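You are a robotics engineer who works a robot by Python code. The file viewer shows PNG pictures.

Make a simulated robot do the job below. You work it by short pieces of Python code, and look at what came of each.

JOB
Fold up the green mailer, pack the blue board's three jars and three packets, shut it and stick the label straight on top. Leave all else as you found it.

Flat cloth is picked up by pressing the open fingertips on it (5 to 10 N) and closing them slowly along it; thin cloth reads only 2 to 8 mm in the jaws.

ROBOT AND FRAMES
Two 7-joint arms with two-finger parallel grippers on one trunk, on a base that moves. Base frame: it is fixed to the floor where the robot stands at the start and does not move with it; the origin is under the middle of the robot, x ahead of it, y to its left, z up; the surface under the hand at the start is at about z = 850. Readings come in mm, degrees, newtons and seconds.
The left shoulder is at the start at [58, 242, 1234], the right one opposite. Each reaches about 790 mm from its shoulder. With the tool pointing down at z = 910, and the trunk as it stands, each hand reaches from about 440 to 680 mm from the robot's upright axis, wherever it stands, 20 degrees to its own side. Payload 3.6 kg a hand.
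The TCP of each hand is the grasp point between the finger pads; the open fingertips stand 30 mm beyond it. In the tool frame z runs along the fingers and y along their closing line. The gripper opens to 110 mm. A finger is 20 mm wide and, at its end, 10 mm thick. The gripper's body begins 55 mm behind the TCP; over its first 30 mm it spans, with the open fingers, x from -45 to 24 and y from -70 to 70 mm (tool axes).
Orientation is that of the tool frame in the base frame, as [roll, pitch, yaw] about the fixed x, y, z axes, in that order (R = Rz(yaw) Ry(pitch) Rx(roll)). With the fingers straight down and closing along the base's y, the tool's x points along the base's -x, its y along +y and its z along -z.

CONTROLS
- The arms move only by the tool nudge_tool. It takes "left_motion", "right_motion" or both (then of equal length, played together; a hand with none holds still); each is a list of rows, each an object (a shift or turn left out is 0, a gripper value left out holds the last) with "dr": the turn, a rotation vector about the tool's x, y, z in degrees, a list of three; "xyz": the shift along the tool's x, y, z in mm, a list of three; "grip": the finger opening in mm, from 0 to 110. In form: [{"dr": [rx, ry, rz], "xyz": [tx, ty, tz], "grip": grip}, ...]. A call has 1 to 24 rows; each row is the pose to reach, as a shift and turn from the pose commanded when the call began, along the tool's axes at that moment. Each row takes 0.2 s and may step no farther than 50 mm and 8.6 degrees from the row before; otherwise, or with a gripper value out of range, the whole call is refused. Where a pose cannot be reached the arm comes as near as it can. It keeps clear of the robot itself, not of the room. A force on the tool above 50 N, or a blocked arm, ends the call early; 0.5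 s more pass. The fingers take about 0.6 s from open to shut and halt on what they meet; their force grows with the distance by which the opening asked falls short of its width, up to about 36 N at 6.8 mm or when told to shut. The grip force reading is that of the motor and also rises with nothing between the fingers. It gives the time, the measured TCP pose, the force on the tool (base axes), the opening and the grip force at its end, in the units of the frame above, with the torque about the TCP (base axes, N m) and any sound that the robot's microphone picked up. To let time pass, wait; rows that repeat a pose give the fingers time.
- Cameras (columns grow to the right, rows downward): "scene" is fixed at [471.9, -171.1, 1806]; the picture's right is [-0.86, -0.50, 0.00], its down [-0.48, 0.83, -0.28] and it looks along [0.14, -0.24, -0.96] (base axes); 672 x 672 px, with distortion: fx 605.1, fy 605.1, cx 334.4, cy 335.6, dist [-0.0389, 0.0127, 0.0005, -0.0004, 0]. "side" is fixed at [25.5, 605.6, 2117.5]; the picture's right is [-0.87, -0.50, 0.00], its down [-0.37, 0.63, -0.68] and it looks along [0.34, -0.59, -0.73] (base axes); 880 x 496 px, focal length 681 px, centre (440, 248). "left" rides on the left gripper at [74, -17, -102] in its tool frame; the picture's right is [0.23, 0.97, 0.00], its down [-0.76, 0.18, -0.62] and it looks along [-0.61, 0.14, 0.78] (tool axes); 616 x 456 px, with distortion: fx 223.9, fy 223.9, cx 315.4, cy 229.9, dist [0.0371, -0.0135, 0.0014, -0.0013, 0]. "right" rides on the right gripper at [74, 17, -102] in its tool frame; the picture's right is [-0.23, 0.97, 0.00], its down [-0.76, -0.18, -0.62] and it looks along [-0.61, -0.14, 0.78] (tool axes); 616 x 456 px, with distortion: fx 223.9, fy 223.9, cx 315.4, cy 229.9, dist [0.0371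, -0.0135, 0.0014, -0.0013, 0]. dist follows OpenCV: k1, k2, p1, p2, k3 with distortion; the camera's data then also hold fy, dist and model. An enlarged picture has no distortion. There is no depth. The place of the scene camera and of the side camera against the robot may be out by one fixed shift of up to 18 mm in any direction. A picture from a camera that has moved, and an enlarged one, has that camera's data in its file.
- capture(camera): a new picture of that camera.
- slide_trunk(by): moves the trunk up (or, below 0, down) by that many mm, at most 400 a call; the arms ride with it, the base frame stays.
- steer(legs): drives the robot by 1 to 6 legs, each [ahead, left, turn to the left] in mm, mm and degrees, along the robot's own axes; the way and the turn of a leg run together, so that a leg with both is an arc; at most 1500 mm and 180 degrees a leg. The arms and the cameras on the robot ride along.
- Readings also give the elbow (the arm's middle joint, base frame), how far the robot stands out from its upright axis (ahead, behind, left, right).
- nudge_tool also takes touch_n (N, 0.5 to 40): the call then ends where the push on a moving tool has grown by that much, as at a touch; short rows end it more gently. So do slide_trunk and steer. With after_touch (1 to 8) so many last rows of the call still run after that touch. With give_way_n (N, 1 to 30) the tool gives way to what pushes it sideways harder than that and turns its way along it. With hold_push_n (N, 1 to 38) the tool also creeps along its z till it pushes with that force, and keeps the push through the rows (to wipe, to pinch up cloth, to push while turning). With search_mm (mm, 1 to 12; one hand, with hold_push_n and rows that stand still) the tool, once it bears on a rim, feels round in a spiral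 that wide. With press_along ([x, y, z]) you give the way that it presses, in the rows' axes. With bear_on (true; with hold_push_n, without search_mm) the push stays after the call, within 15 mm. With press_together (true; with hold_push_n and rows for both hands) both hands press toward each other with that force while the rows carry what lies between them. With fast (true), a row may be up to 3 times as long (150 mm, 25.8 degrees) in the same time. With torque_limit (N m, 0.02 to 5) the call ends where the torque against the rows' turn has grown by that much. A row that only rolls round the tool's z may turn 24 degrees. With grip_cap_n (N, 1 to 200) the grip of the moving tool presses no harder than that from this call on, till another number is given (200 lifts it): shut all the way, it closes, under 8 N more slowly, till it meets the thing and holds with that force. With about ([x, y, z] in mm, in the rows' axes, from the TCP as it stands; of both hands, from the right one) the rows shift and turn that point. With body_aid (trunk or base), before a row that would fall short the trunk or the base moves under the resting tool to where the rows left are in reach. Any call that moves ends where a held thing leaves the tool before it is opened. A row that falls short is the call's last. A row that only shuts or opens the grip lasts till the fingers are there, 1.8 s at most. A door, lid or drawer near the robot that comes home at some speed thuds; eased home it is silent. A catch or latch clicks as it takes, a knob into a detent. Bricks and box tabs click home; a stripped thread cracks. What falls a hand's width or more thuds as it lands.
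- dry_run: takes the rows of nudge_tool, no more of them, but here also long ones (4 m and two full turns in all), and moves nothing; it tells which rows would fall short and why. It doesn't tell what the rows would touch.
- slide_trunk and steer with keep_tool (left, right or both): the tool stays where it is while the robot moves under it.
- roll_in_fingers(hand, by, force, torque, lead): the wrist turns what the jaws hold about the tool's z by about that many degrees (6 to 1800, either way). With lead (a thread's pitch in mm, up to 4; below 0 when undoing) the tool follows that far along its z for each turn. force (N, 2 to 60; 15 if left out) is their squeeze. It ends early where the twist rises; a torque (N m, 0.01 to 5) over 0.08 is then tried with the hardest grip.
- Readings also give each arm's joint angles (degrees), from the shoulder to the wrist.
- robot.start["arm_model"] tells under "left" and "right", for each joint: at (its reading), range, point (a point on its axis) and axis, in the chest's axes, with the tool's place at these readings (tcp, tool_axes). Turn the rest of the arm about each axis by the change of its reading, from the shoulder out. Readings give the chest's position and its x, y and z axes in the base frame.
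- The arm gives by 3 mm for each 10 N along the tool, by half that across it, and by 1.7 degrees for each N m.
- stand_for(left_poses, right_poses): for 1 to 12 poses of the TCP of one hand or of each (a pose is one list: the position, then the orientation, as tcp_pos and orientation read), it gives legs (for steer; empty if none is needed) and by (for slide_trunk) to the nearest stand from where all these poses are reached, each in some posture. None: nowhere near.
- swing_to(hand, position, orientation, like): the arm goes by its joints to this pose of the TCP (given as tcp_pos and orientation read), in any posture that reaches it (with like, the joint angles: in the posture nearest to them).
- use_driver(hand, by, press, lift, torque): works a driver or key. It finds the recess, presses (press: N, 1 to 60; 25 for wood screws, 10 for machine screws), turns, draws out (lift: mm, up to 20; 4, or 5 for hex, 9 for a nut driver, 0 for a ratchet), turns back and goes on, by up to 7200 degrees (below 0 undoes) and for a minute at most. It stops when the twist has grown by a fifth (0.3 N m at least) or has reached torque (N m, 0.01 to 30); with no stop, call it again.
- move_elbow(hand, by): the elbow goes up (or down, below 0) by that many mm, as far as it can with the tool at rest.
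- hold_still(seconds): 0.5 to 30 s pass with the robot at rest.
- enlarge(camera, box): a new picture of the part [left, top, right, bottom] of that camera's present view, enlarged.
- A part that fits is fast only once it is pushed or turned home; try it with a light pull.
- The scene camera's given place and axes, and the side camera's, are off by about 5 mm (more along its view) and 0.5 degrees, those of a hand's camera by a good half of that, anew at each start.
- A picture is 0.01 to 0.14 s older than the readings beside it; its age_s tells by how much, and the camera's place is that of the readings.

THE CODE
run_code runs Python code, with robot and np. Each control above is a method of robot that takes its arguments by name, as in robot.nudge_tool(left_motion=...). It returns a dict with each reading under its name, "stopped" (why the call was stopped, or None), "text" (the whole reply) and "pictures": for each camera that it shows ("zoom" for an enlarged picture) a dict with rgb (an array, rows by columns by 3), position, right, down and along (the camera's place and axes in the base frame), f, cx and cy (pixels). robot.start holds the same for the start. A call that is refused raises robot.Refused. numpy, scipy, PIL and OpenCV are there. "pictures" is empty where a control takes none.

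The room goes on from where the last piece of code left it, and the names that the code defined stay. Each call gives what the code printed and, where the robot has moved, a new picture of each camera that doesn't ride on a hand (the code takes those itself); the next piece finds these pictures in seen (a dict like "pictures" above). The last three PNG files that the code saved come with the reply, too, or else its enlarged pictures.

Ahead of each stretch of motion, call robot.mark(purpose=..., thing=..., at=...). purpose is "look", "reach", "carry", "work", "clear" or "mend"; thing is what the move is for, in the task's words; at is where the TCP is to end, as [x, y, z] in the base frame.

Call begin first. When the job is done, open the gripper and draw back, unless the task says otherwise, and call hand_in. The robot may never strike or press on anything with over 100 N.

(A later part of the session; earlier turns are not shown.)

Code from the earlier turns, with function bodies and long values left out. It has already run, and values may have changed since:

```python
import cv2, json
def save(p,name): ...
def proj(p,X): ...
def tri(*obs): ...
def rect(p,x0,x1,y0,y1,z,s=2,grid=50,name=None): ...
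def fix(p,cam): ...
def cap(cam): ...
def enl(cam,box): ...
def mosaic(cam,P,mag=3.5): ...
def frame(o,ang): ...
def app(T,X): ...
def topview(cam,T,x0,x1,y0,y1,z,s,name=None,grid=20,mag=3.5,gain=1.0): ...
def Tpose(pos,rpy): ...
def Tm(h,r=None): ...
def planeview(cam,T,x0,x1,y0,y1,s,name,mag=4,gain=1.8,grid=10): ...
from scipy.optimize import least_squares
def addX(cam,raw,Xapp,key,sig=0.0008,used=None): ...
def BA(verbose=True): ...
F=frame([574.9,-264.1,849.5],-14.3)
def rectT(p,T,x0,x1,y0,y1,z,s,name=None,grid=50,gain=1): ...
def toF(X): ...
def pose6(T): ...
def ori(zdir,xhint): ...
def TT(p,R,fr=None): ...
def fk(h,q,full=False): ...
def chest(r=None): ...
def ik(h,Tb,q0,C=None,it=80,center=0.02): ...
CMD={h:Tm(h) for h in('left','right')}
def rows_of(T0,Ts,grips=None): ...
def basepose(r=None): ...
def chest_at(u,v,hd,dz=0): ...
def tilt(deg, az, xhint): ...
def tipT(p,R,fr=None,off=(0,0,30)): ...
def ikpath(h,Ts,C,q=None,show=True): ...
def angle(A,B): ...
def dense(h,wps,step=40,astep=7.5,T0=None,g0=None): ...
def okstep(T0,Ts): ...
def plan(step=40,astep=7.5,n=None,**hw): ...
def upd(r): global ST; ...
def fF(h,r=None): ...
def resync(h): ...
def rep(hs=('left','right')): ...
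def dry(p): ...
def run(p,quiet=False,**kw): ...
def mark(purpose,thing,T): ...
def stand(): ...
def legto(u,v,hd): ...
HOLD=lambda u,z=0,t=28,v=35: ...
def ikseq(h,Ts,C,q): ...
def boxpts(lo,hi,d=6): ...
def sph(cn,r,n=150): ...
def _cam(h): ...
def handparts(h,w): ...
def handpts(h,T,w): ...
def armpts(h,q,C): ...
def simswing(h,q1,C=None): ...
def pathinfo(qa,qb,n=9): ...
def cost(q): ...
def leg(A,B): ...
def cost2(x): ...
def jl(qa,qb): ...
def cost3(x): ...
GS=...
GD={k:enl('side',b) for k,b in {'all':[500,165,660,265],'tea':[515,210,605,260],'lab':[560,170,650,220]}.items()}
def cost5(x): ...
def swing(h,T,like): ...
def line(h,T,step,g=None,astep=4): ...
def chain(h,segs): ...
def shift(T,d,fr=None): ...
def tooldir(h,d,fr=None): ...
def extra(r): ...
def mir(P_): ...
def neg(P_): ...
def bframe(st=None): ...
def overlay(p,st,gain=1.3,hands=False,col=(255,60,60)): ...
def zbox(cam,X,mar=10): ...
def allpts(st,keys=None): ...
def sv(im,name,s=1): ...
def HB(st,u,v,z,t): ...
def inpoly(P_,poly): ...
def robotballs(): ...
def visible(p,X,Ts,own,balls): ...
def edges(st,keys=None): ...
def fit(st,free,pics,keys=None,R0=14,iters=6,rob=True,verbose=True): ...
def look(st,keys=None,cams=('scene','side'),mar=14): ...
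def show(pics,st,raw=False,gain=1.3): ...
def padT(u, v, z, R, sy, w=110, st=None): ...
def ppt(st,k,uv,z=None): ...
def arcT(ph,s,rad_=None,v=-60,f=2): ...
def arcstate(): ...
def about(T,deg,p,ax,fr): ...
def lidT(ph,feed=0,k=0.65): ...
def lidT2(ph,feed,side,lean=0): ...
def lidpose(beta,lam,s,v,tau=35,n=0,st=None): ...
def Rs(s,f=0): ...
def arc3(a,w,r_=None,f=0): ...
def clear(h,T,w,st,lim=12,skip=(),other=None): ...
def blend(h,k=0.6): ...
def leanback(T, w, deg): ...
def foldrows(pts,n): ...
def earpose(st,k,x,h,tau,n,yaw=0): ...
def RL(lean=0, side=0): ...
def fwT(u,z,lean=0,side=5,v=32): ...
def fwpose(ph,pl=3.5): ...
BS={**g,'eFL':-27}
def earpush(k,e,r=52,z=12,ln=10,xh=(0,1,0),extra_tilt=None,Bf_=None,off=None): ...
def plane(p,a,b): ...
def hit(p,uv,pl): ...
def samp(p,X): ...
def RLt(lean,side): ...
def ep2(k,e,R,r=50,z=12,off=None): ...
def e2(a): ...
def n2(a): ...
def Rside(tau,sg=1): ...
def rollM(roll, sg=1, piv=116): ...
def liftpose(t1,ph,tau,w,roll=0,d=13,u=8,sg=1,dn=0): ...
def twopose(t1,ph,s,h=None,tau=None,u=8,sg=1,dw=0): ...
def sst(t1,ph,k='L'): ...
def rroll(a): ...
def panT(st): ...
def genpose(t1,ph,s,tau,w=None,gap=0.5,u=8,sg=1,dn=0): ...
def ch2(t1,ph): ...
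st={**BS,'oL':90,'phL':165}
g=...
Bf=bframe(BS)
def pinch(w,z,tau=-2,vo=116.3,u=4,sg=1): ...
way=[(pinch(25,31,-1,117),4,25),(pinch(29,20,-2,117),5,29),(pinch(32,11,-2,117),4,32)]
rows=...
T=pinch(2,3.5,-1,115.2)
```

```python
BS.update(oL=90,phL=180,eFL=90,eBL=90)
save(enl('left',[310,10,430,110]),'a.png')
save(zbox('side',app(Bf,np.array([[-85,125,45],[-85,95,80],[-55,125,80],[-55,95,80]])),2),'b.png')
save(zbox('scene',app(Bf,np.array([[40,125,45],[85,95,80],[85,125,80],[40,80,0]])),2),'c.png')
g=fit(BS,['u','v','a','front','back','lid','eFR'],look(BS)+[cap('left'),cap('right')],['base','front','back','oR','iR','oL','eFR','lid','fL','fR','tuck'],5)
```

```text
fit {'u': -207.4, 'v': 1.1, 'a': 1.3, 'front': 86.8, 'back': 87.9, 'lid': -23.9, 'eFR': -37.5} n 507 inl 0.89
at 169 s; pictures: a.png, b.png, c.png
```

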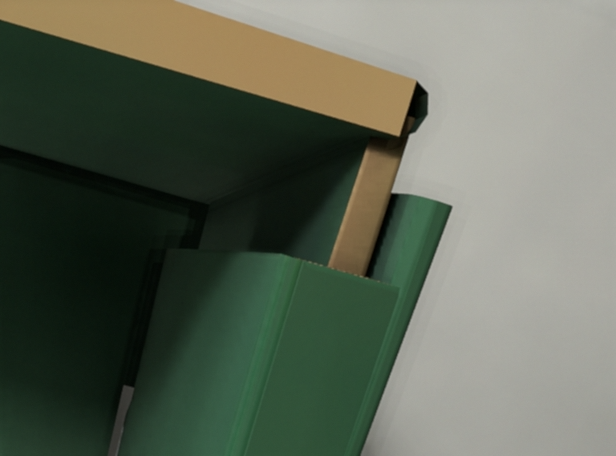

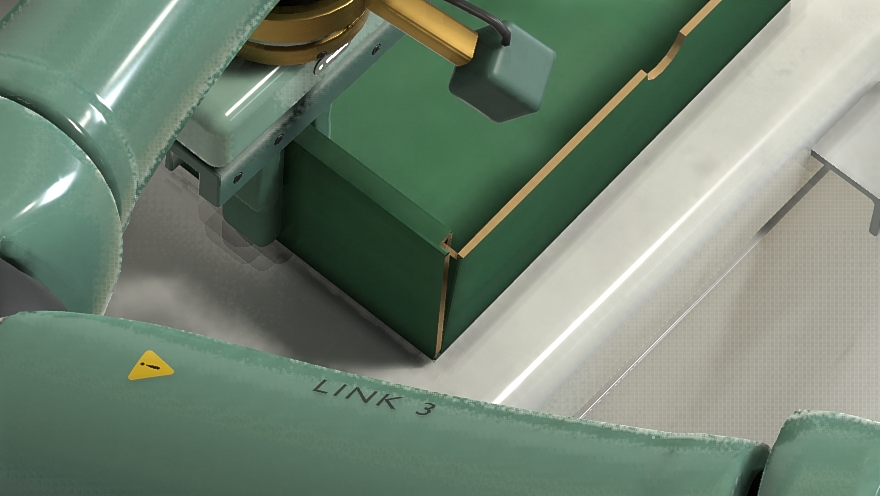

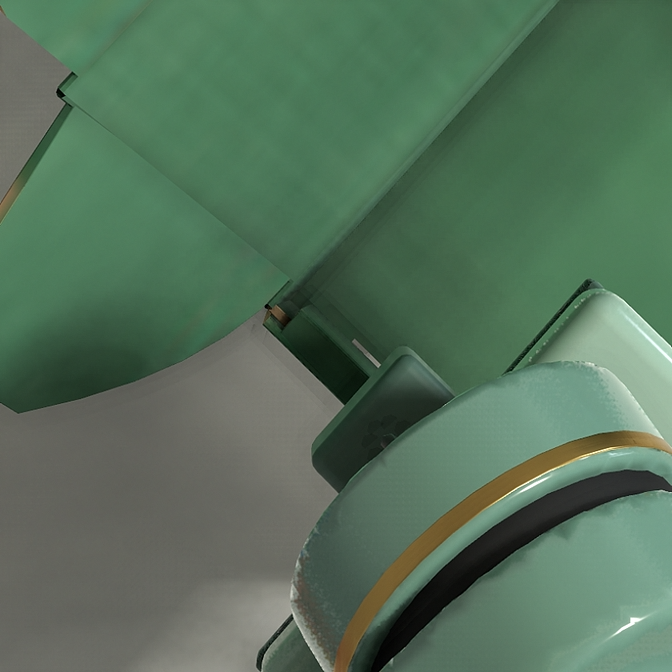

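```python
BS.update(g); Bf=bframe(BS)
print(GS.keys(),GD.keys())
def grid(p,step=50,gain=1.0):
    im=np.clip(255*(p['rgb']/255.)**(1/gain),0,255).astype(np.uint8).copy()
    for x in range(0,im.shape[1],step):
        cv2.line(im,(x,0),(x,6),(255,0,0),1); 
        if x%100==0: cv2.putText(im,str(x),(x+2,16),0,0.4,(255,0,0),1)
    for y in range(0,im.shape[0],step):
        cv2.line(im,(0,y),(6,y),(255,0,0),1)
        if y%100==0: cv2.putText(im,str(y),(8,y+4),0,0.4,(255,0,0),1)
    return im
Dn=zbox('side',app(F,np.array([[0,-280,0],[-310,-280,0],[0,-630,110],[-310,-630,50]])),2)
save(GS['all'],'a.png'); save(GD['all'],'b.png'); save(Dn,'c.png')
```

```text
dict_keys(['all', 'tea', 'wal', 'qui', 'lab', 'jar']) dict_keys(['all', 'tea', 'lab'])
at 169 s; pictures: a.png, b.png, c.png
```

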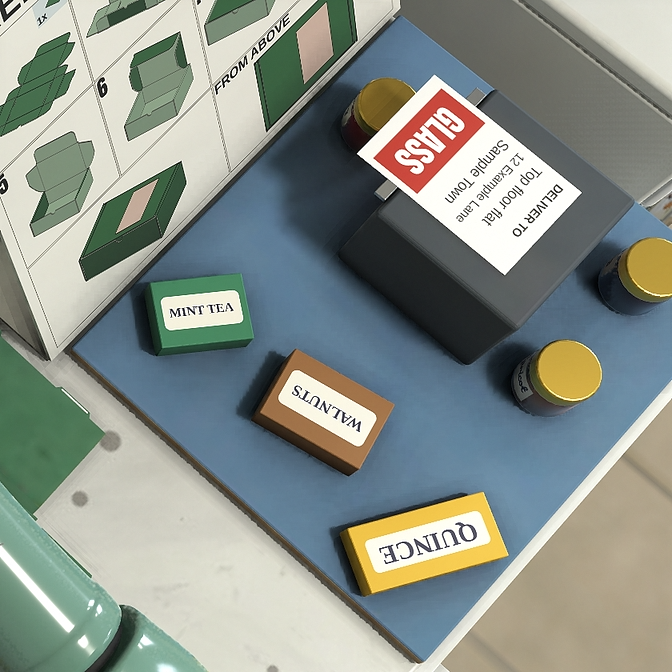

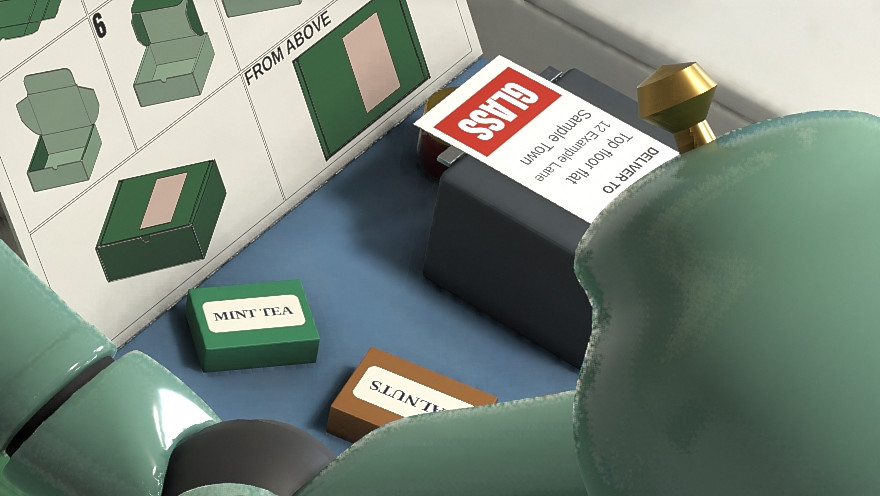

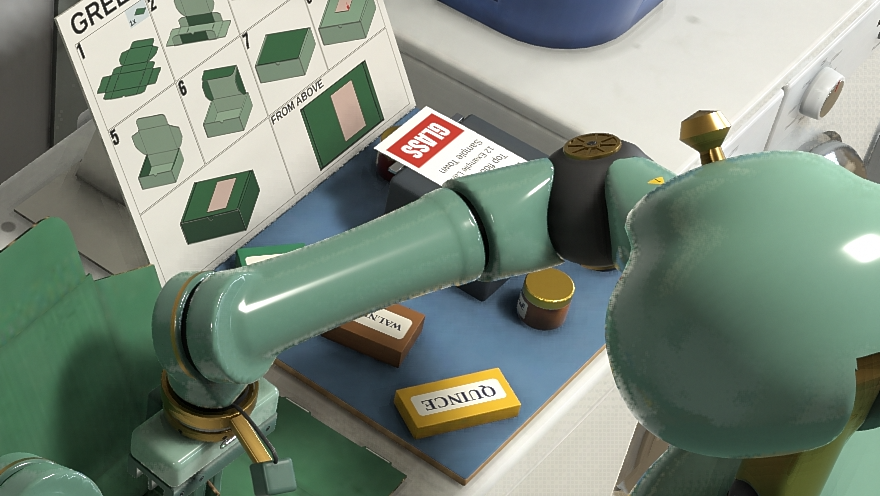

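```python
Sa,Da=GS['all'],GD['all']
# corner index: (sx,sy,top?) in packet frame
OBS={'tea':[(Sa,(149,283),(-1,1,1)),(Sa,(242,273),(1,1,1)),(Sa,(253,337),(1,-1,1)),(Sa,(160,348),(-1,-1,1)),(Sa,(155,355),(-1,-1,0)),
 (Da,(188,289),(-1,1,1)),(Da,(302,280),(1,1,1)),(Da,(319,338),(1,-1,1)),(Da,(203,347),(-1,-1,1)),(Da,(204,372),(-1,-1,0)),(Da,(317,362),(1,-1,0))],
'wal':[(Sa,(296,349),(-1,1,1)),(Sa,(394,401),(1,1,1)),(Sa,(359,469),(1,-1,1)),(Sa,(261,416),(-1,-1,1)),(Sa,(251,420),(-1,-1,0)),(Sa,(349,474),(1,-1,0)),
 (Da,(371,348),(-1,1,1)),(Da,(331,405),(-1,-1,1)),(Da,(328,431),(-1,-1,0)),(Dn,(425,317),(1,1,1)),(Dn,(401,350),(1,-1,1)),(Dn,(398,366),(1,-1,0))],
'qui':[(Sa,(349,527),(-1,1,1)),(Sa,(484,492),(1,1,1)),(Sa,(509,556),(1,-1,1)),(Sa,(373,592),(-1,-1,1)),(Sa,(339,532),(-1,1,0)),(Sa,(363,596),(-1,-1,0)),
 (Dn,(396,389),(-1,1,1)),(Dn,(499,367),(1,1,1)),(Dn,(521,403),(1,-1,1)),(Dn,(417,426),(-1,-1,1)),(Dn,(415,439),(-1,-1,0)),(Dn,(518,415),(1,-1,0))]}
IT={}
def pk(x,c): return app(F@frame([x[0],x[1],0],x[2]),[c[0]*x[3]/2,c[1]*x[4]/2,x[5] if c[2] else x[6]])
for k,x0 in dict(tea=[-57,-352,-130,65,48,30,10],wal=[-160,-365,-160,80,55,35,10],qui=[-258,-340,-120,98,47,30,10]).items():
    r_=least_squares(lambda x:np.concatenate([np.ravel(proj(p,pk(x,c)[None]))-uv for p,uv,c in OBS[k]]),x0); IT[k]=r_.x; print(k,r_.x.round(1),'rms %.1f'%r_.fun.std())
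print('jar1 top',toF(tri((Sa,(569,372)),(Dn,(549,284)))[0]))
for nm,pa,pb in[('lab c1',(437,75),(500,55)),('lab c2',(358,152),(414,123))]:
    X,e=tri((Sa,pa),(Da,pb)); print(nm,toF(X).round(1),e)
save(GS['jar'],'a.png'); save(GS['lab'],'b.png'); save(GD['lab'],'c.png')
```

```text
tea [ -61.2 -351.1 -129.3   60.1   43.3   27.6   10.3] rms 0.9
wal [-159.5 -355.6 -166.6   68.    49.2   30.1   12.5] rms 1.3
qui [-258.2 -335.  -120.6   89.    41.4   26.6   11.7] rms 0.6
jar1 top [-249.5 -469.3   49.4]
lab c1 [ -66.9 -545.3   86.3] [0.7, 0.7]
lab c2 [ -65.2 -471.2   84.4] [0.3, 0.3]
at 169 s; pictures: a.png, b.png, c.png
```

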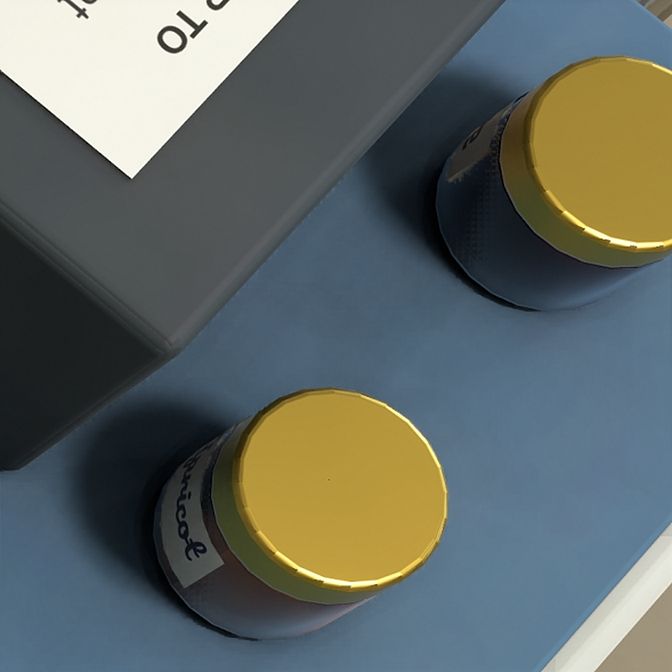

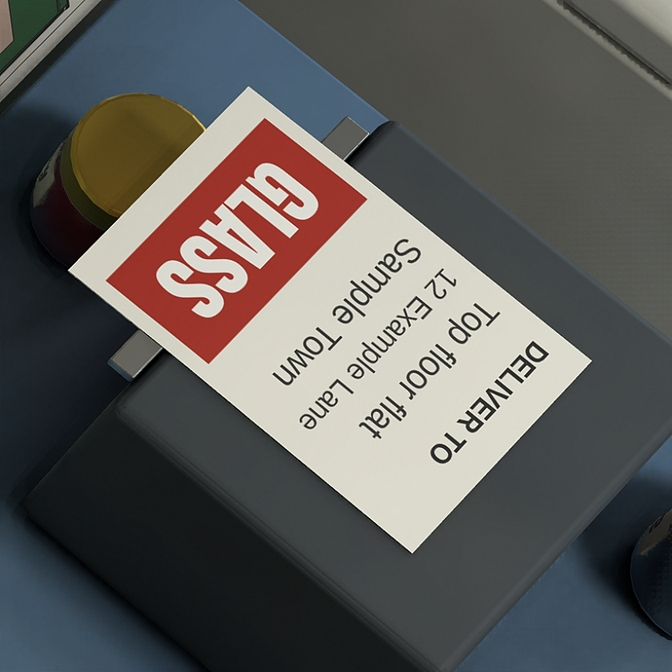

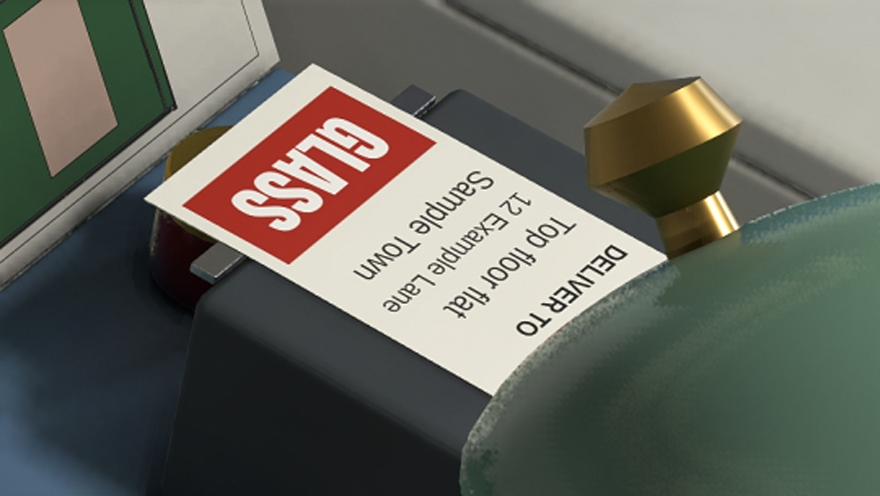

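```python
def RRt(lean,side,xh=(-1,0,0)): return ori(-np.array([-np.tan(np.radians(lean)),np.tan(np.radians(side)),1.]),xh)
def ep3(k,e,R,w,r=47,z=12,fy=-1,ex=0):
    su=1 if k[1]=='B' else -1; sv_=1 if k[2]=='L' else -1
    H=np.array([73.*su,112.5*sv_,0]); a=np.radians(e)
    d=np.array([-su*np.sin(a),sv_*np.cos(a),0]); n=np.array([-su*np.cos(a),-sv_*np.sin(a),0])
    o=10*abs(R[:,0]@n)+5*abs(R[:,1]@n)+1.2+ex
    return tipT(H+r*d-o*n+[0,0,z],R,Bf,off=(0,fy*(w/2+5),30))
print(app(np.linalg.inv(Bf)@Tm('right'),[0,0,30]).round(1))
W1=[(e,ep3('eBR',e,RRt(le,si),w,r=r_,z=z_),w) for e,le,si,w,r_,z_ in[(96,0,0,12,43,6),(99,1,-2,26,43,11),(112,5,-5,48,43,12),(128,10,-7,64,44,12),(144,15,-7,66,45,12),(158,18,-5,66,46,12),(170,20,-3,66,47,12)]]
for e,T,w in W1: print(e,app(np.linalg.inv(Bf)@T,[0,0,30]).round(),clear('right',T,w,{**BS,'eBR':e},lim=6))
W2=[(e,ep3('eBR',e,RRt(le,si),w,r=r_,z=z_,ex=ex),w) for e,le,si,w,r_,z_,ex in[(145,15,-6,66,46,13,0),(120,9,-6,58,48,14,1),(98,5,-6,46,55,16,2)]]
W2+=[(84,tipT([-16,-116,32],RRt(2,-4),Bf),26),(84,tipT([-58,-140,74],RRt(3,-3),Bf),8),(84,tipT([-104,-146,78],RRt(5,0),Bf),0),(84,tipT([-128,-138,50],RRt(7,4),Bf),0)]
for e,T,w in W2: print(e,app(np.linalg.inv(Bf)@T,[0,0,30]).round(),clear('right',T,w,{**BS,'eBR':e},lim=8))
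es=[-55,-40,-25,-10,5,20,35,50,65,80,95,110,125,140,155]
W3=[(e,earpush('eFR',e,r=np.interp(e,[50,90,170],[52,42,46]),off=14.5,xh=(-1,0,0),ln=9),0) for e in es]+[(174,earpush('eFR',174,r=47,xh=(-1,0,0),ln=9),0)]
for e,T,w in W3: print(e,app(np.linalg.inv(Bf)@T,[0,0,30]).round(),clear('right',T,w,{**BS,'eBR':84,'eFR':max(e,-37)},lim=5))
dry(plan(step=20,astep=6,right=[(T,w) for e,T,w in W1+W2+W3]));
```

```text
[  28.7 -108.     3.2]
96 [  29. -104.    6.] ['f+/base 3', 'f-/base 3', 'f-/eBR 0', 'f-/oR 3']
99 [ 29. -95.  12.] ['f-/eBR 1']
112 [ 30. -76.  15.] ['f-/eBR 0']
128 [ 32. -57.  17.] ['f-/eBR 1']
144 [ 37. -45.  17.] ['f-/eBR 1']
158 [ 45. -36.  15.] ['f-/base 6', 'f-/eBR 1', 'other 26']
170 [ 54. -30.  14.] ['f-/base 6', 'f-/eBR 1', 'other 17']
145 [ 37. -44.  17.] ['f-/base 8', 'f-/eBR 1', 'other 35']
120 [ 26. -64.  18.] ['f-/eBR 1']
98 [ 17. -86.  19.] ['f-/eBR 3']
84 [ -16. -116.   32.] []
84 [ -58. -140.   74.] []
84 [-104. -146.   78.] []
84 [-128. -138.   50.] []
-55 [-124. -130.   12.] []
-40 [-118. -143.   12.] ['f-/eFR 2']
-25 [-108. -154.   12.] ['f+/eFR 4', 'f-/eFR 0']
-10 [ -96. -161.   12.] ['f+/eFR 3', 'f-/eFR 1']
5 [ -83. -166.   12.] ['f+/eFR 2', 'f-/eFR 3']
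20 [ -69. -166.   12.] ['f+/eFR 1', 'f-/eFR 4']
35 [ -55. -163.   12.] ['f+/eFR -0', 'f-/eFR 5']
50 [ -42. -157.   12.] ['f+/eFR -0']
65 [ -35. -146.   12.] ['f+/eFR 0']
80 [ -32. -135.   12.] ['f+/eFR 2']
95 [ -30. -123.   12.] ['f+/eFR 3']
110 [ -28. -111.   12.] ['f+/eFR 2']
125 [-29. -99.  12.] ['f+/eFR 0']
140 [-33. -88.  12.] ['f+/eFR 1']
155 [-41. -78.  12.] ['f+/eFR 1']
174 [-56. -67.  12.] ['f+/eFR 1', 'f-/eFR 2']
dry(31 rows): every row is in reach
at 169 s; pictures: scene, side
```

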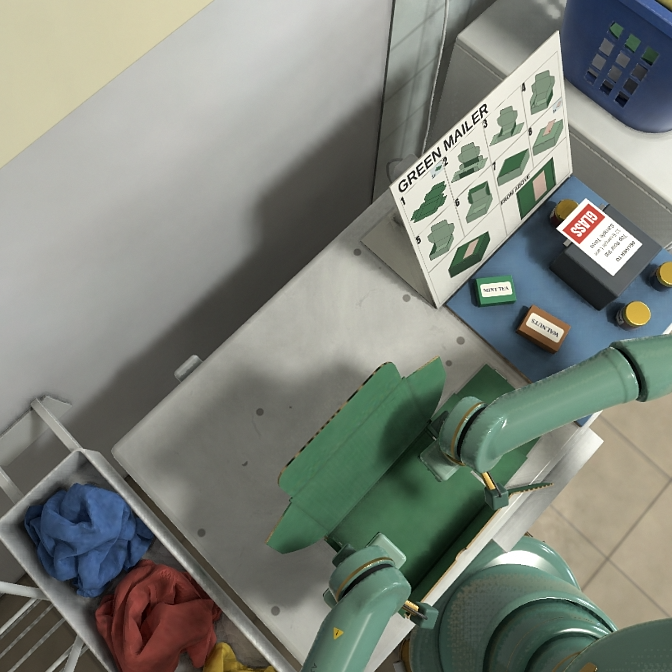

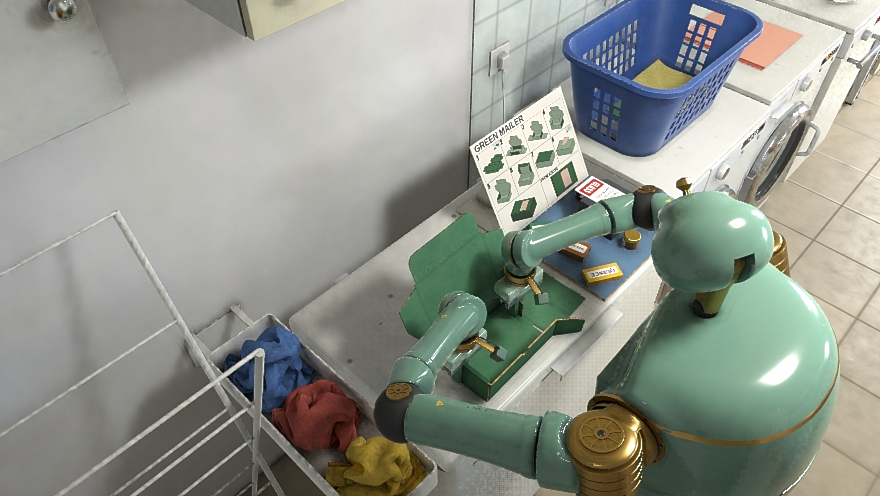

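```python
W1=[(e,ep3('eBR',e,RRt(le,si),w,r=r_,z=z_),w) for e,le,si,w,r_,z_ in[(96,0,0,12,43,6),(98,1,-2,22,43,10),(110,5,-5,38,43,12),(128,10,-7,48,44,12),(144,15,-7,48,45,12),(158,18,-6,48,46,12),(171,20,-5,48,47,12)]]
print(clear('right',W1[-1][1],48,{**BS,'eBR':168},lim=6))
T0=shift(CMD['right'],[0,0,5.5])
rows=[(T0,None)]+chain('right',[(T,7,w) for e,T,w in W1])
TL=shift(CMD['left'],[0,0,1.5]); print(len(rows))
mark('work','mailer right back ear',W1[-1][1]); r=run({'right':rows,'left':[(TL,2)]*len(rows)},grip_cap_n=200)
BS.update(eBR=167)
P0=look(BS)+[cap('right'),cap('left')]
g=fit(BS,['u','v','a','front','back','lid','eFR','eBR'],P0,['base','front','back','oR','iR','oL','eFR','eBR','lid','fL','fR','tuck'],8)
show(P0[:3],g)
```

```text
['f-/base 6', 'f-/eBR -1', 'other 28']
16
R tip [-154.7  -38.7   13.2] z [0.36, 0.09, -0.93] x [-0.93, 0.01, -0.36] F [-0.4  0.4  0. ] w 47.8 g 0.1 err [-3.2 -2.2 -1.5] 1.1deg q [ 66  26 -84 103  71 -95 108] elb [-318. -336.  241.]
L tip [-206.4  114.7   10. ] z [0.0, 0.01, -1.0] x [-1.0, -0.03, -0.0] F [-1.5  1.8 15.8] w 8.8 g 36.4 err [-0.3 -0.5  5. ] 0.5deg q [  83   25 -101   98  102  -91  102] elb [-311.  369.  307.]
fit {'u': -207.0, 'v': -0.0, 'a': 1.8, 'front': 86.8, 'back': 88.1, 'lid': -24.2, 'eFR': -39.8, 'eBR': 169.6} n 517 inl 0.92
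at 173 s; pictures: scene, side, a.png, b.png, c.png
```

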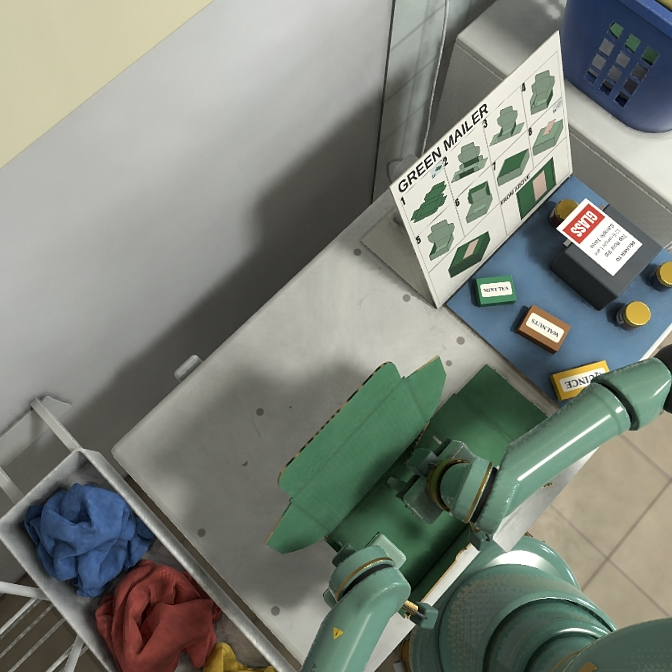

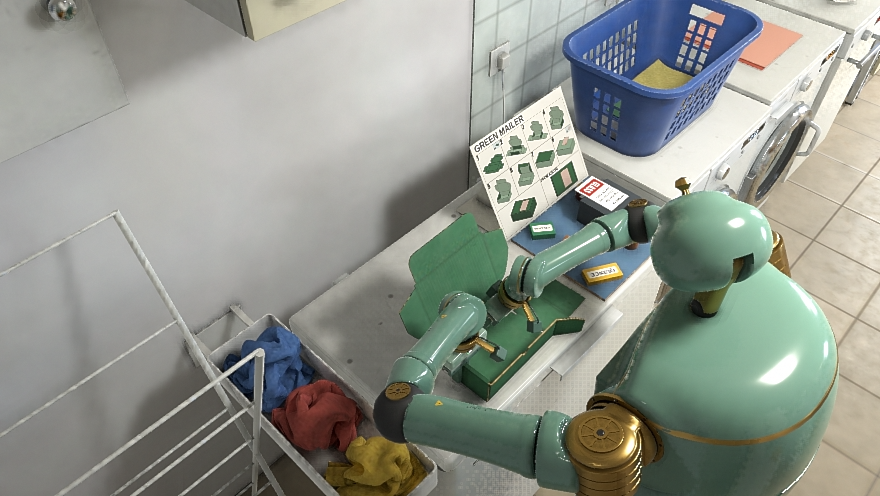

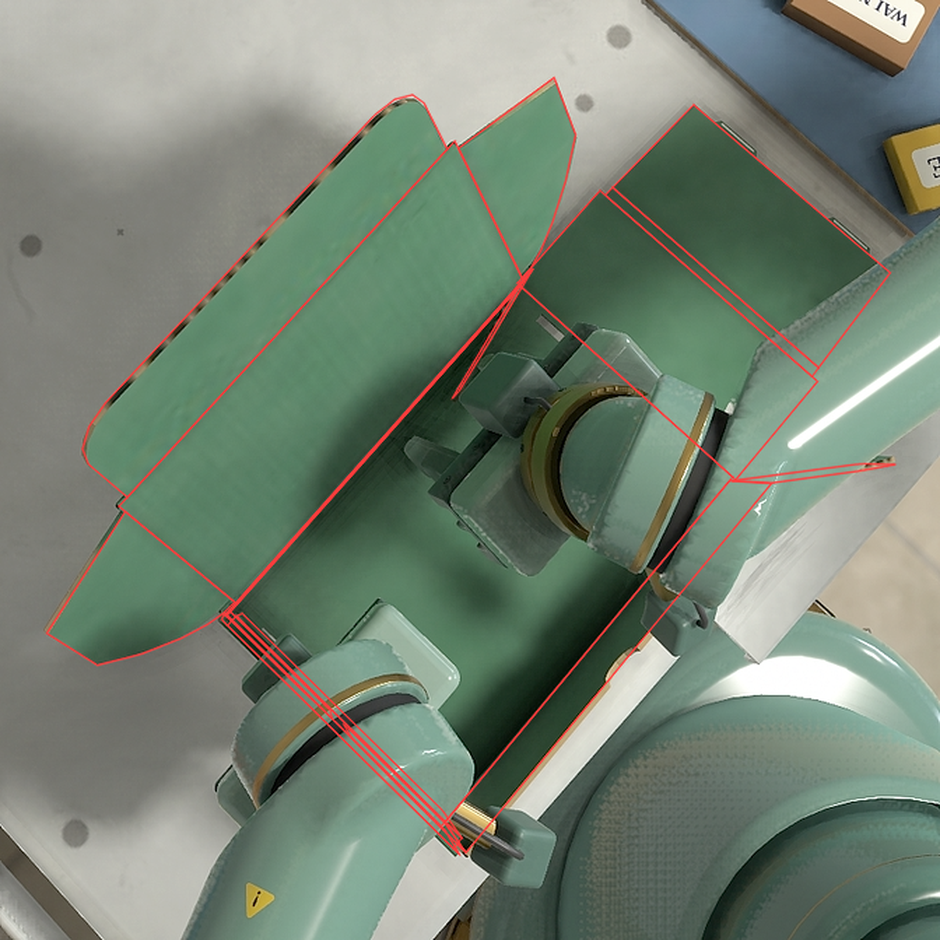

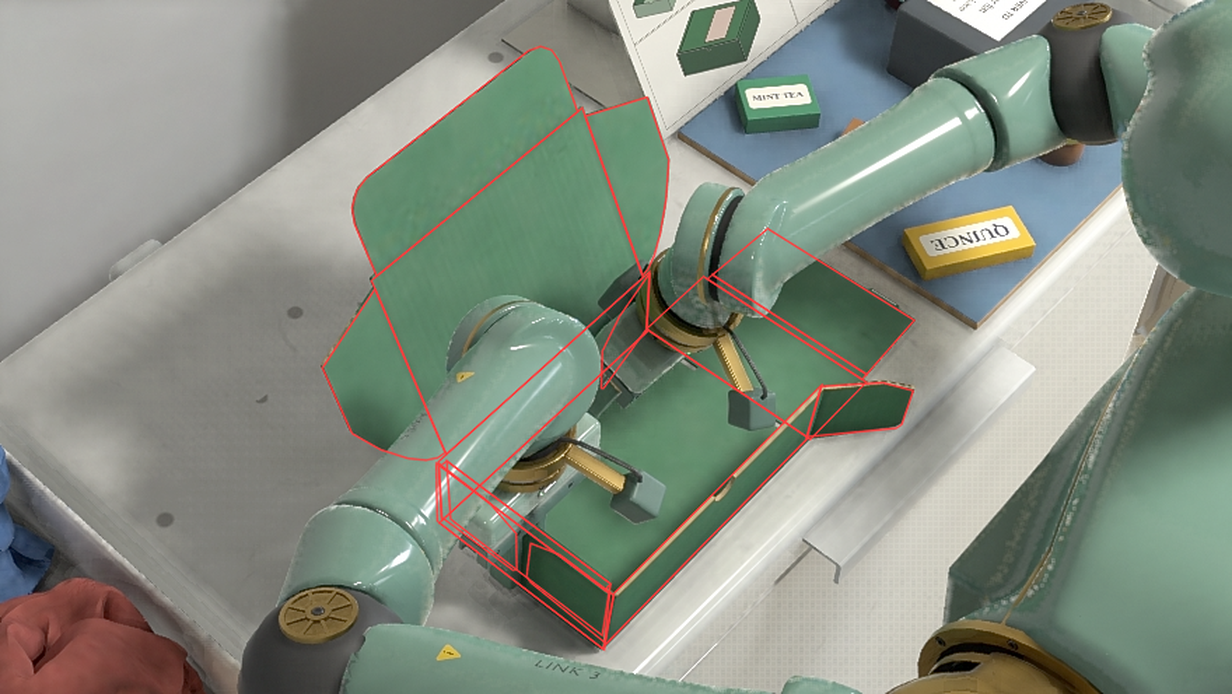

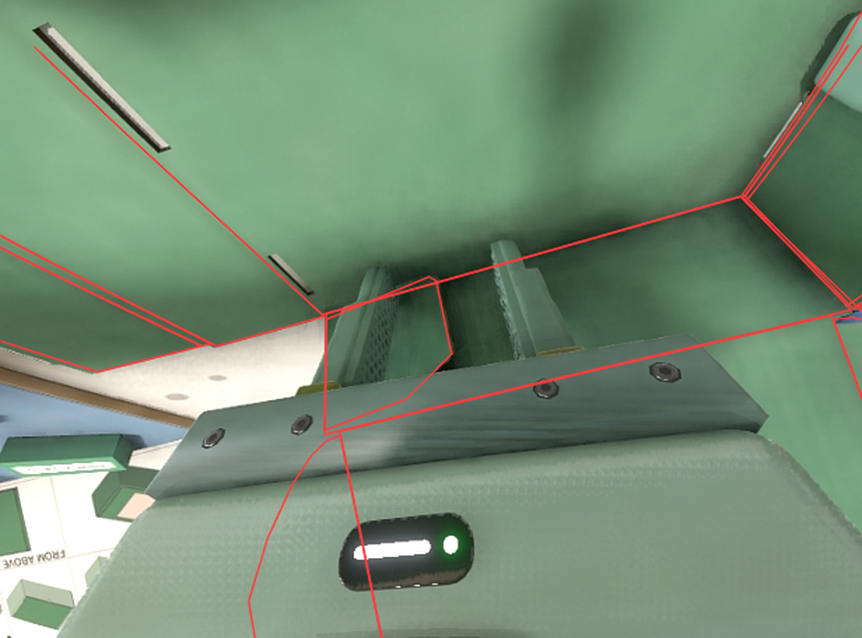

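```python
BS.update(g); Bf=bframe(BS); blend('right',0.8)
W2=[(ep3('eBR',e,RRt(le,si),w,r=r_,z=z_,ex=ex),w) for e,le,si,w,r_,z_,ex in[(145,15,-6,48,46,13,0),(120,9,-6,48,48,14,1),(98,5,-6,44,55,16,2)]]
W2+=[(tipT([-16,-116,32],RRt(2,-4),Bf),28),(tipT([-56,-140,74],RRt(3,-3),Bf),10),(tipT([-104,-146,78],RRt(5,0),Bf),0),(tipT([-128,-138,50],RRt(7,4),Bf),0)]
es=[-55,-40,-25,-10,5,20,35,50,65,80,95,110,125,140,155]
W3=[(earpush('eFR',e,r=np.interp(e,[50,90,170],[52,42,46]),off=14.5,xh=(-1,0,0),ln=9),0) for e in es]+[(earpush('eFR',173,r=47,xh=(-1,0,0),ln=9),0)]
mark('reach','mailer right front ear',W3[0][0]); run(plan(step=22,astep=6,right=W2+[(tipT([-127,-134,22],RRt(7,5),Bf),0)]))
blend('right',0.6)
mark('work','mailer right front ear',W3[-1][0]); run(plan(step=13,astep=5,right=W3[1:]))
BS.update(eBR=86,eFR=167)
P0=look(BS)+[cap('right'),cap('left')]
g=fit(BS,['u','v','a','front','back','lid','eFR','eBR'],P0,['base','front','back','oR','iR','oL','eFR','eBR','lid','fL','fR','tuck'],8)
show(P0[:3],g)
```

```text
R tip [-330.5 -137.    21.6] z [0.13, -0.08, -0.99] x [-0.99, -0.04, -0.13] F [-0.2  0.   0.3] w 0.0 g 27.9 err [-1.   0.9 -0.5] 0.5deg q [  70   41  -98  135   90 -114  134] elb [-339. -407.  269.]
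R tip [-259.2  -69.3   13.9] z [-0.15, 0.01, -0.99] x [-0.99, -0.03, 0.15] F [ 0.6  1.1 -0.2] w 0.0 g 28.8 err [ 0.7 -0.2  1.9] 0.3deg q [  74   29  -92  104  108 -102  108] elb [-304. -348.  275.]
fit {'u': -208.5, 'v': 0.2, 'a': 1.8, 'front': 86.9, 'back': 85.9, 'lid': -21.6, 'eFR': 171.8, 'eBR': 90.6} n 591 inl 0.83
at 180 s; pictures: scene, side, a.png, b.png, c.png
```

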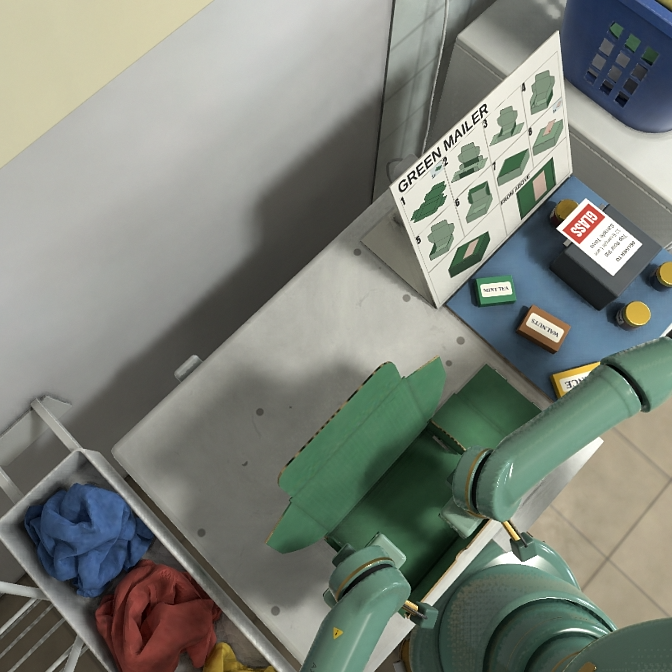

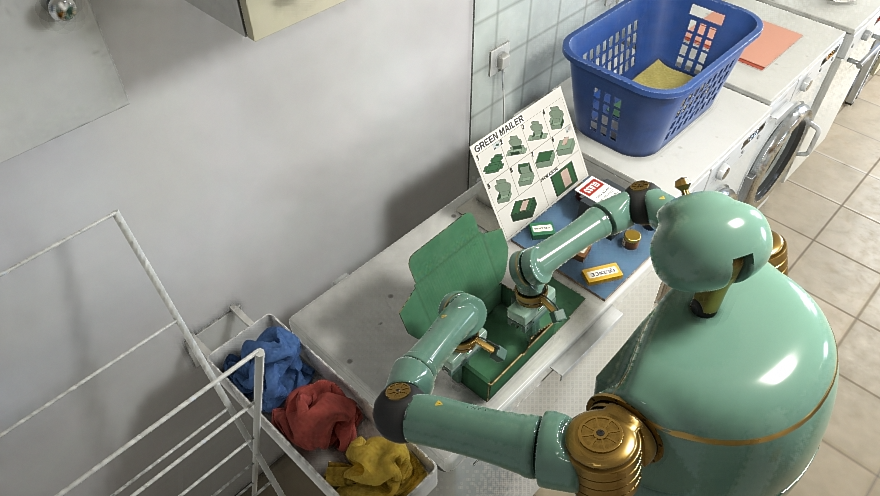

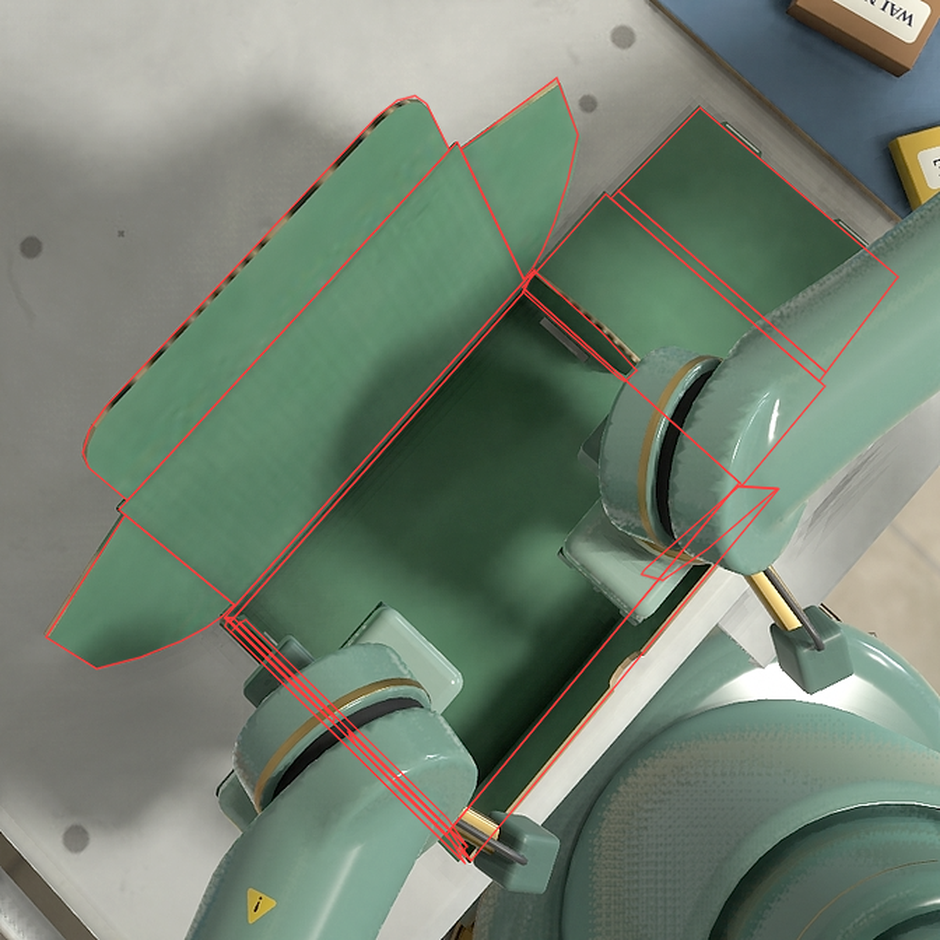

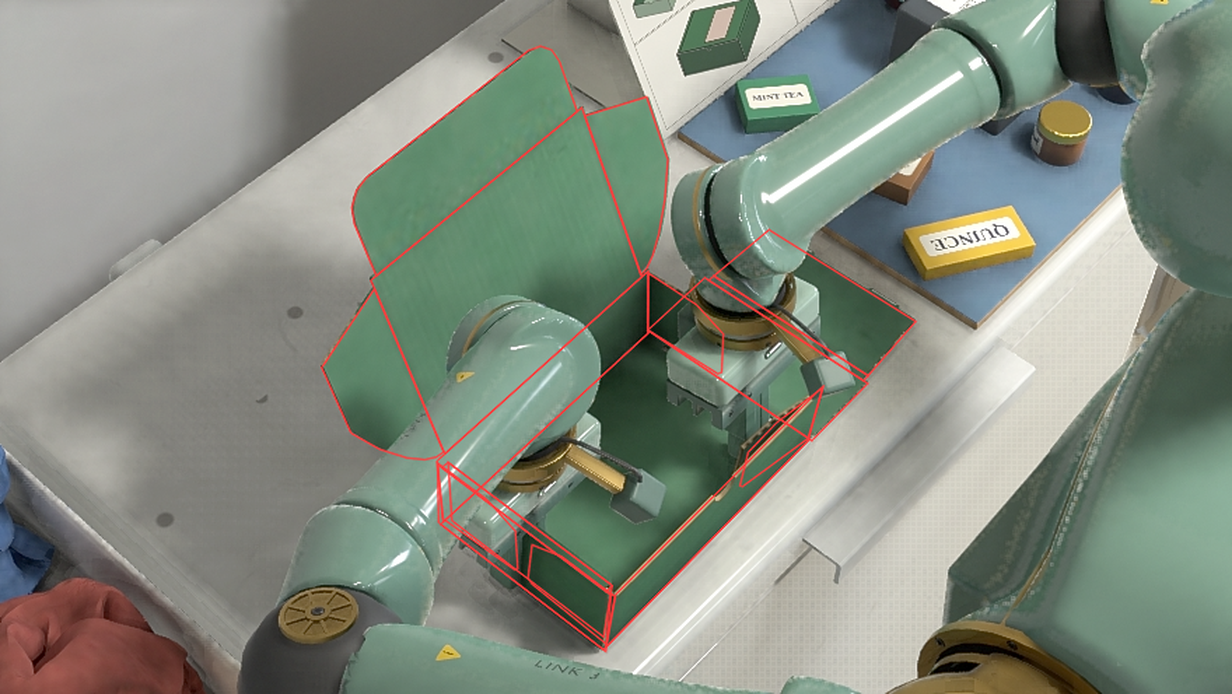

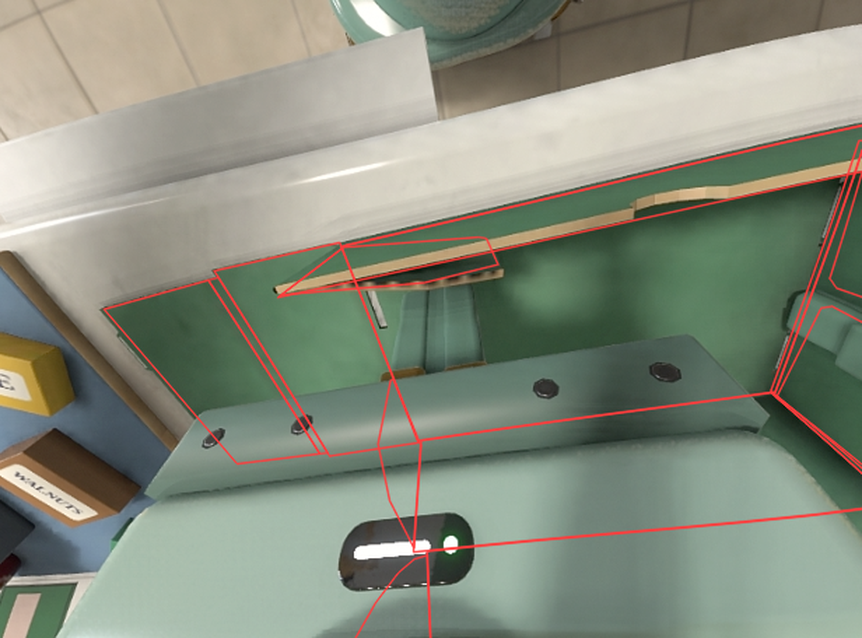

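```python
BS.update(u=-207.8,v=0.2,a=1.8,front=86.9,back=87,lid=-23,eBR=88,eFR=86); Bf=bframe(BS); blend('right',0.7)
L_hold=CMD['left'].copy()
def lroll(a): return about(L_hold,-a,[0,117,0],[1,0,0],Bf)
def boardclear(h,T,w):
    X=toF(handpts(h,T,w)); m=X[:,1]<-278
    d=(X[m,2]-31).min() if m.any() else 999
    m=(X[:,1]<-445)&(X[:,0]>-290)
    return round(float(d)),(round(float((X[m,2]-88).min())) if m.any() else 999)
RO=7
Tc=liftpose(-0.5,0,42,0,RO,sg=-1,u=4); Tpre=Tc.copy(); Tpre[:3,3]+=Tc[:3,:3]@np.array([0,-4,-22])
Ws=[earpush('eFR',e,r=44,off=14.5,xh=(-1,0,0),ln=l) for e,l in[(145,8),(120,7),(98,7)]]+[tipT([-22,-150,30],RRt(0,-16),Bf),tipT([-8,-200,58],RRt(0,-28),Bf),tipT([2,-250,66],RRt(0,-38),Bf),Tpre]
for T in Ws: print(app(np.linalg.inv(Bf)@T,[0,0,30]).round(),clear('right',T,0,BS,lim=4),boardclear('right',T,0))
KR=[(RO,-0.5,0,42,0),(RO,3,1,46,0),(RO,8,2,49,0),(4,20,4,52,0),(0,36,7,54,0),(0,50,10,54,10),(0,62,12,53,25),(0,74,15,52,40)]
TsR=[]
for ro,t1,ph,ta,w in KR:
    T=liftpose(t1,ph,ta,w,ro,d=13,sg=-1,u=4); TsR.append((T,w)); print(ro,t1,app(np.linalg.inv(Bf)@T,[0,w/2,30]).round(),boardclear('right',T,w))
G2=[(84,20,45,50,50),(90,32,45,46,56),(90,48,46,42,57),(90,64,47,36,58),(90,78,48,29,59),(90,94,50,20,None),(90,104,51,10,None),(90,114,52.5,3,None),(90,125,54,0,None),(90,136,56,-1,None),(90,146,58,-2,None),(90,153,60,-2,None),(90,159,61,-2,None)]
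for t1,ph,s,ta,w in G2:
    T,w,h,gp=genpose(t1,ph,s,ta,w,gap=1.3,u=4,sg=-1); TsR.append((T,w)); print(t1,ph,app(np.linalg.inv(Bf)@T,[0,w/2,30]).round(),'w %.0f h %.0f gap %.1f'%(w,h,gp),clear('right',T,w,{**BS,'oR':t1,'sR':min(ph,90),'iR':max(ph-90,0),'eFR':90,'eBR':90},lim=-0.5))
o=ikpath('right',[Tpre]+[t[0] for t in TsR[::3]],chest())
```

```text
[-36. -85.  12.] [] (999, 999)
[ -28. -103.   12.] ['f-/eFR -1'] (999, 999)
[ -27. -121.   12.] ['f+/eFR -1', 'f-/eFR 3'] (999, 999)
[ -22. -150.   30.] [] (999, 999)
[  -8. -200.   58.] [] (72, 999)
[   2. -250.   66.] [] (48, 999)
[   4. -270.   41.] [] (5, 68)
7 -0.5 [   4. -252.   28.] (8, 69)
7 3 [   4. -250.   38.] (16, 60)
7 8 [   4. -246.   51.] (27, 60)
4 20 [   4. -237.   62.] (32, 63)
0 36 [   4. -221.   73.] (39, 82)
0 50 [   4. -196.   96.] (59, 999)
0 62 [   4. -171.  111.] (69, 999)
0 74 [   4. -142.  119.] (88, 999)
84 20 [   4. -115.  121.] w 50 h 84 gap 22.6 []
90 32 [  4. -91. 115.] w 56 h 74 gap 13.5 []
90 48 [  4. -77. 106.] w 57 h 67 gap 3.3 []
90 64 [  4. -68.  95.] w 58 h 59 gap -1.4 []
90 78 [  4. -62.  83.] w 59 h 53 gap -2.2 ['f-/oR -1']
90 94 [  4. -59.  68.] w 62 h 45 gap 1.3 []
90 104 [  4. -59.  59.] w 59 h 48 gap 1.3 []
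90 114 [  4. -61.  50.] w 57 h 46 gap 1.3 []
90 125 [  4. -64.  40.] w 53 h 39 gap 1.3 []
90 136 [  4. -69.  31.] w 48 h 30 gap 1.3 []
90 146 [  4. -76.  23.] w 42 h 23 gap 1.3 []
90 153 [  4. -81.  17.] w 37 h 17 gap 1.3 []
90 159 [  4. -86.  14.] w 31 h 14 gap 1.3 []
   right e=0.0 [ 46  66 -57  91 136 -77  29] elbow [-456. -504.  280.] d=462
   right e=0.0 [ 47  64 -60  91 133 -74  29] elbow [-450. -498.  274.] d=461
   right e=0.1 [ 38  62 -46  91 142 -80  28] elbow [-461. -496.  257.] d=463
   right e=0.1 [ 47  62 -54 101 138 -72  37] elbow [-444. -493.  269.] d=429
   right e=0.2 [ 62  56 -71 107 123 -63  52] elbow [-399. -471.  281.] d=405
   right e=0.0 [ 72  48 -83 108 107 -71  76] elbow [-354. -436.  294.] d=399
   right e=0.0 [ 83  33 -95 104 105 -94 101] elbow [-300. -367.  319.] d=414
   right e=0.0 [ 82  30 -98 101 103 -96 103] elbow [-296. -354.  309.] d=426
at 180 s; pictures: none, as the robot has not moved
```

```python
RO=8.5
Tc=liftpose(-0.5,0,42,0,RO,sg=-1,u=4); Tpre=Tc.copy(); Tpre[:3,3]+=Tc[:3,:3]@np.array([0,-5,-22])
Ws=[earpush('eFR',e,r=44,off=14.5,xh=(-1,0,0),ln=l) for e,l in[(145,8),(118,7),(92,7)]]+[tipT([-22,-152,34],RRt(0,-16),Bf),tipT([-8,-200,64],RRt(0,-28),Bf),tipT([2,-250,74],RRt(0,-38),Bf),Tpre]
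pl=plan(step=22,astep=6,right=Ws); n=len(pl['right']); print(n,boardclear('right',Tc,0))
pl['left']=[(lroll(RO*np.clip((k-(n-7))/6,0,1)),None) for k in range(n)]
for k in range(n-8,n): print(k,clear('right',pl['right'][k][0],0,{**BS,'roll':-RO*np.clip((k-(n-7))/6,0,1)},lim=8))
mark('reach','mailer right side panel',Tpre); r=run(pl)
st={**BS,'roll':-RO,'oR':0}
P0=look(st)+[cap('right'),cap('left')]
g=fit(st,['u','v','a','roll','oR','front','back','lid','eFR','eBR'],P0,['base','front','back','oR','iR','oL','eFR','eBR','lid','fL','fR','tuck'],8)
print('edge',[ppt(g,'iR',(u_,-256)).round(1) for u_ in(-60,4,60)], app(np.linalg.inv(bframe(g))@Tc,[0,10,17]).round(1))
show(P0[:3],g)
```

```text
12 (18, 79)
4 []
5 []
6 []
7 []
8 []
9 []
10 []
11 []
R tip [-194.6 -268.8   48. ] z [-0.02, 0.67, -0.74] x [-1.0, -0.03, -0.0] F [-0.3  0.7 -0.5] w 0.0 g 27.9 err [ 0.8 -0.  -2.4] 0.1deg q [ 54  68 -66  92 138 -74  28] elb [-453. -507.  295.]
L tip [-205.6  115.8   10. ] z [0.0, -0.12, -0.99] x [-1.0, -0.02, -0.0] F [-0.1 -0.1 15. ] w 8.8 g 36.2 err [ 0.6 -0.6  4.8] 0.4deg q [ 80  31 -97 100  99 -84  95] elb [-328.  395.  300.]
fit {'u': -206.9, 'v': 0.6, 'a': 1.6, 'roll': -7.0, 'oR': 1.2, 'front': 86.8, 'back': 87.8, 'lid': -23.6, 'eFR': 84.7, 'eBR': 87.4} n 922 inl 0.87
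edge [array([ -60. , -252.7,   49.7]), array([   4. , -252.7,   49.7]), array([  60. , -252.7,   49.7])] [   4.  -252.4   53.8]
at 183 s; pictures: scene, side, a.png, b.png, c.png
```

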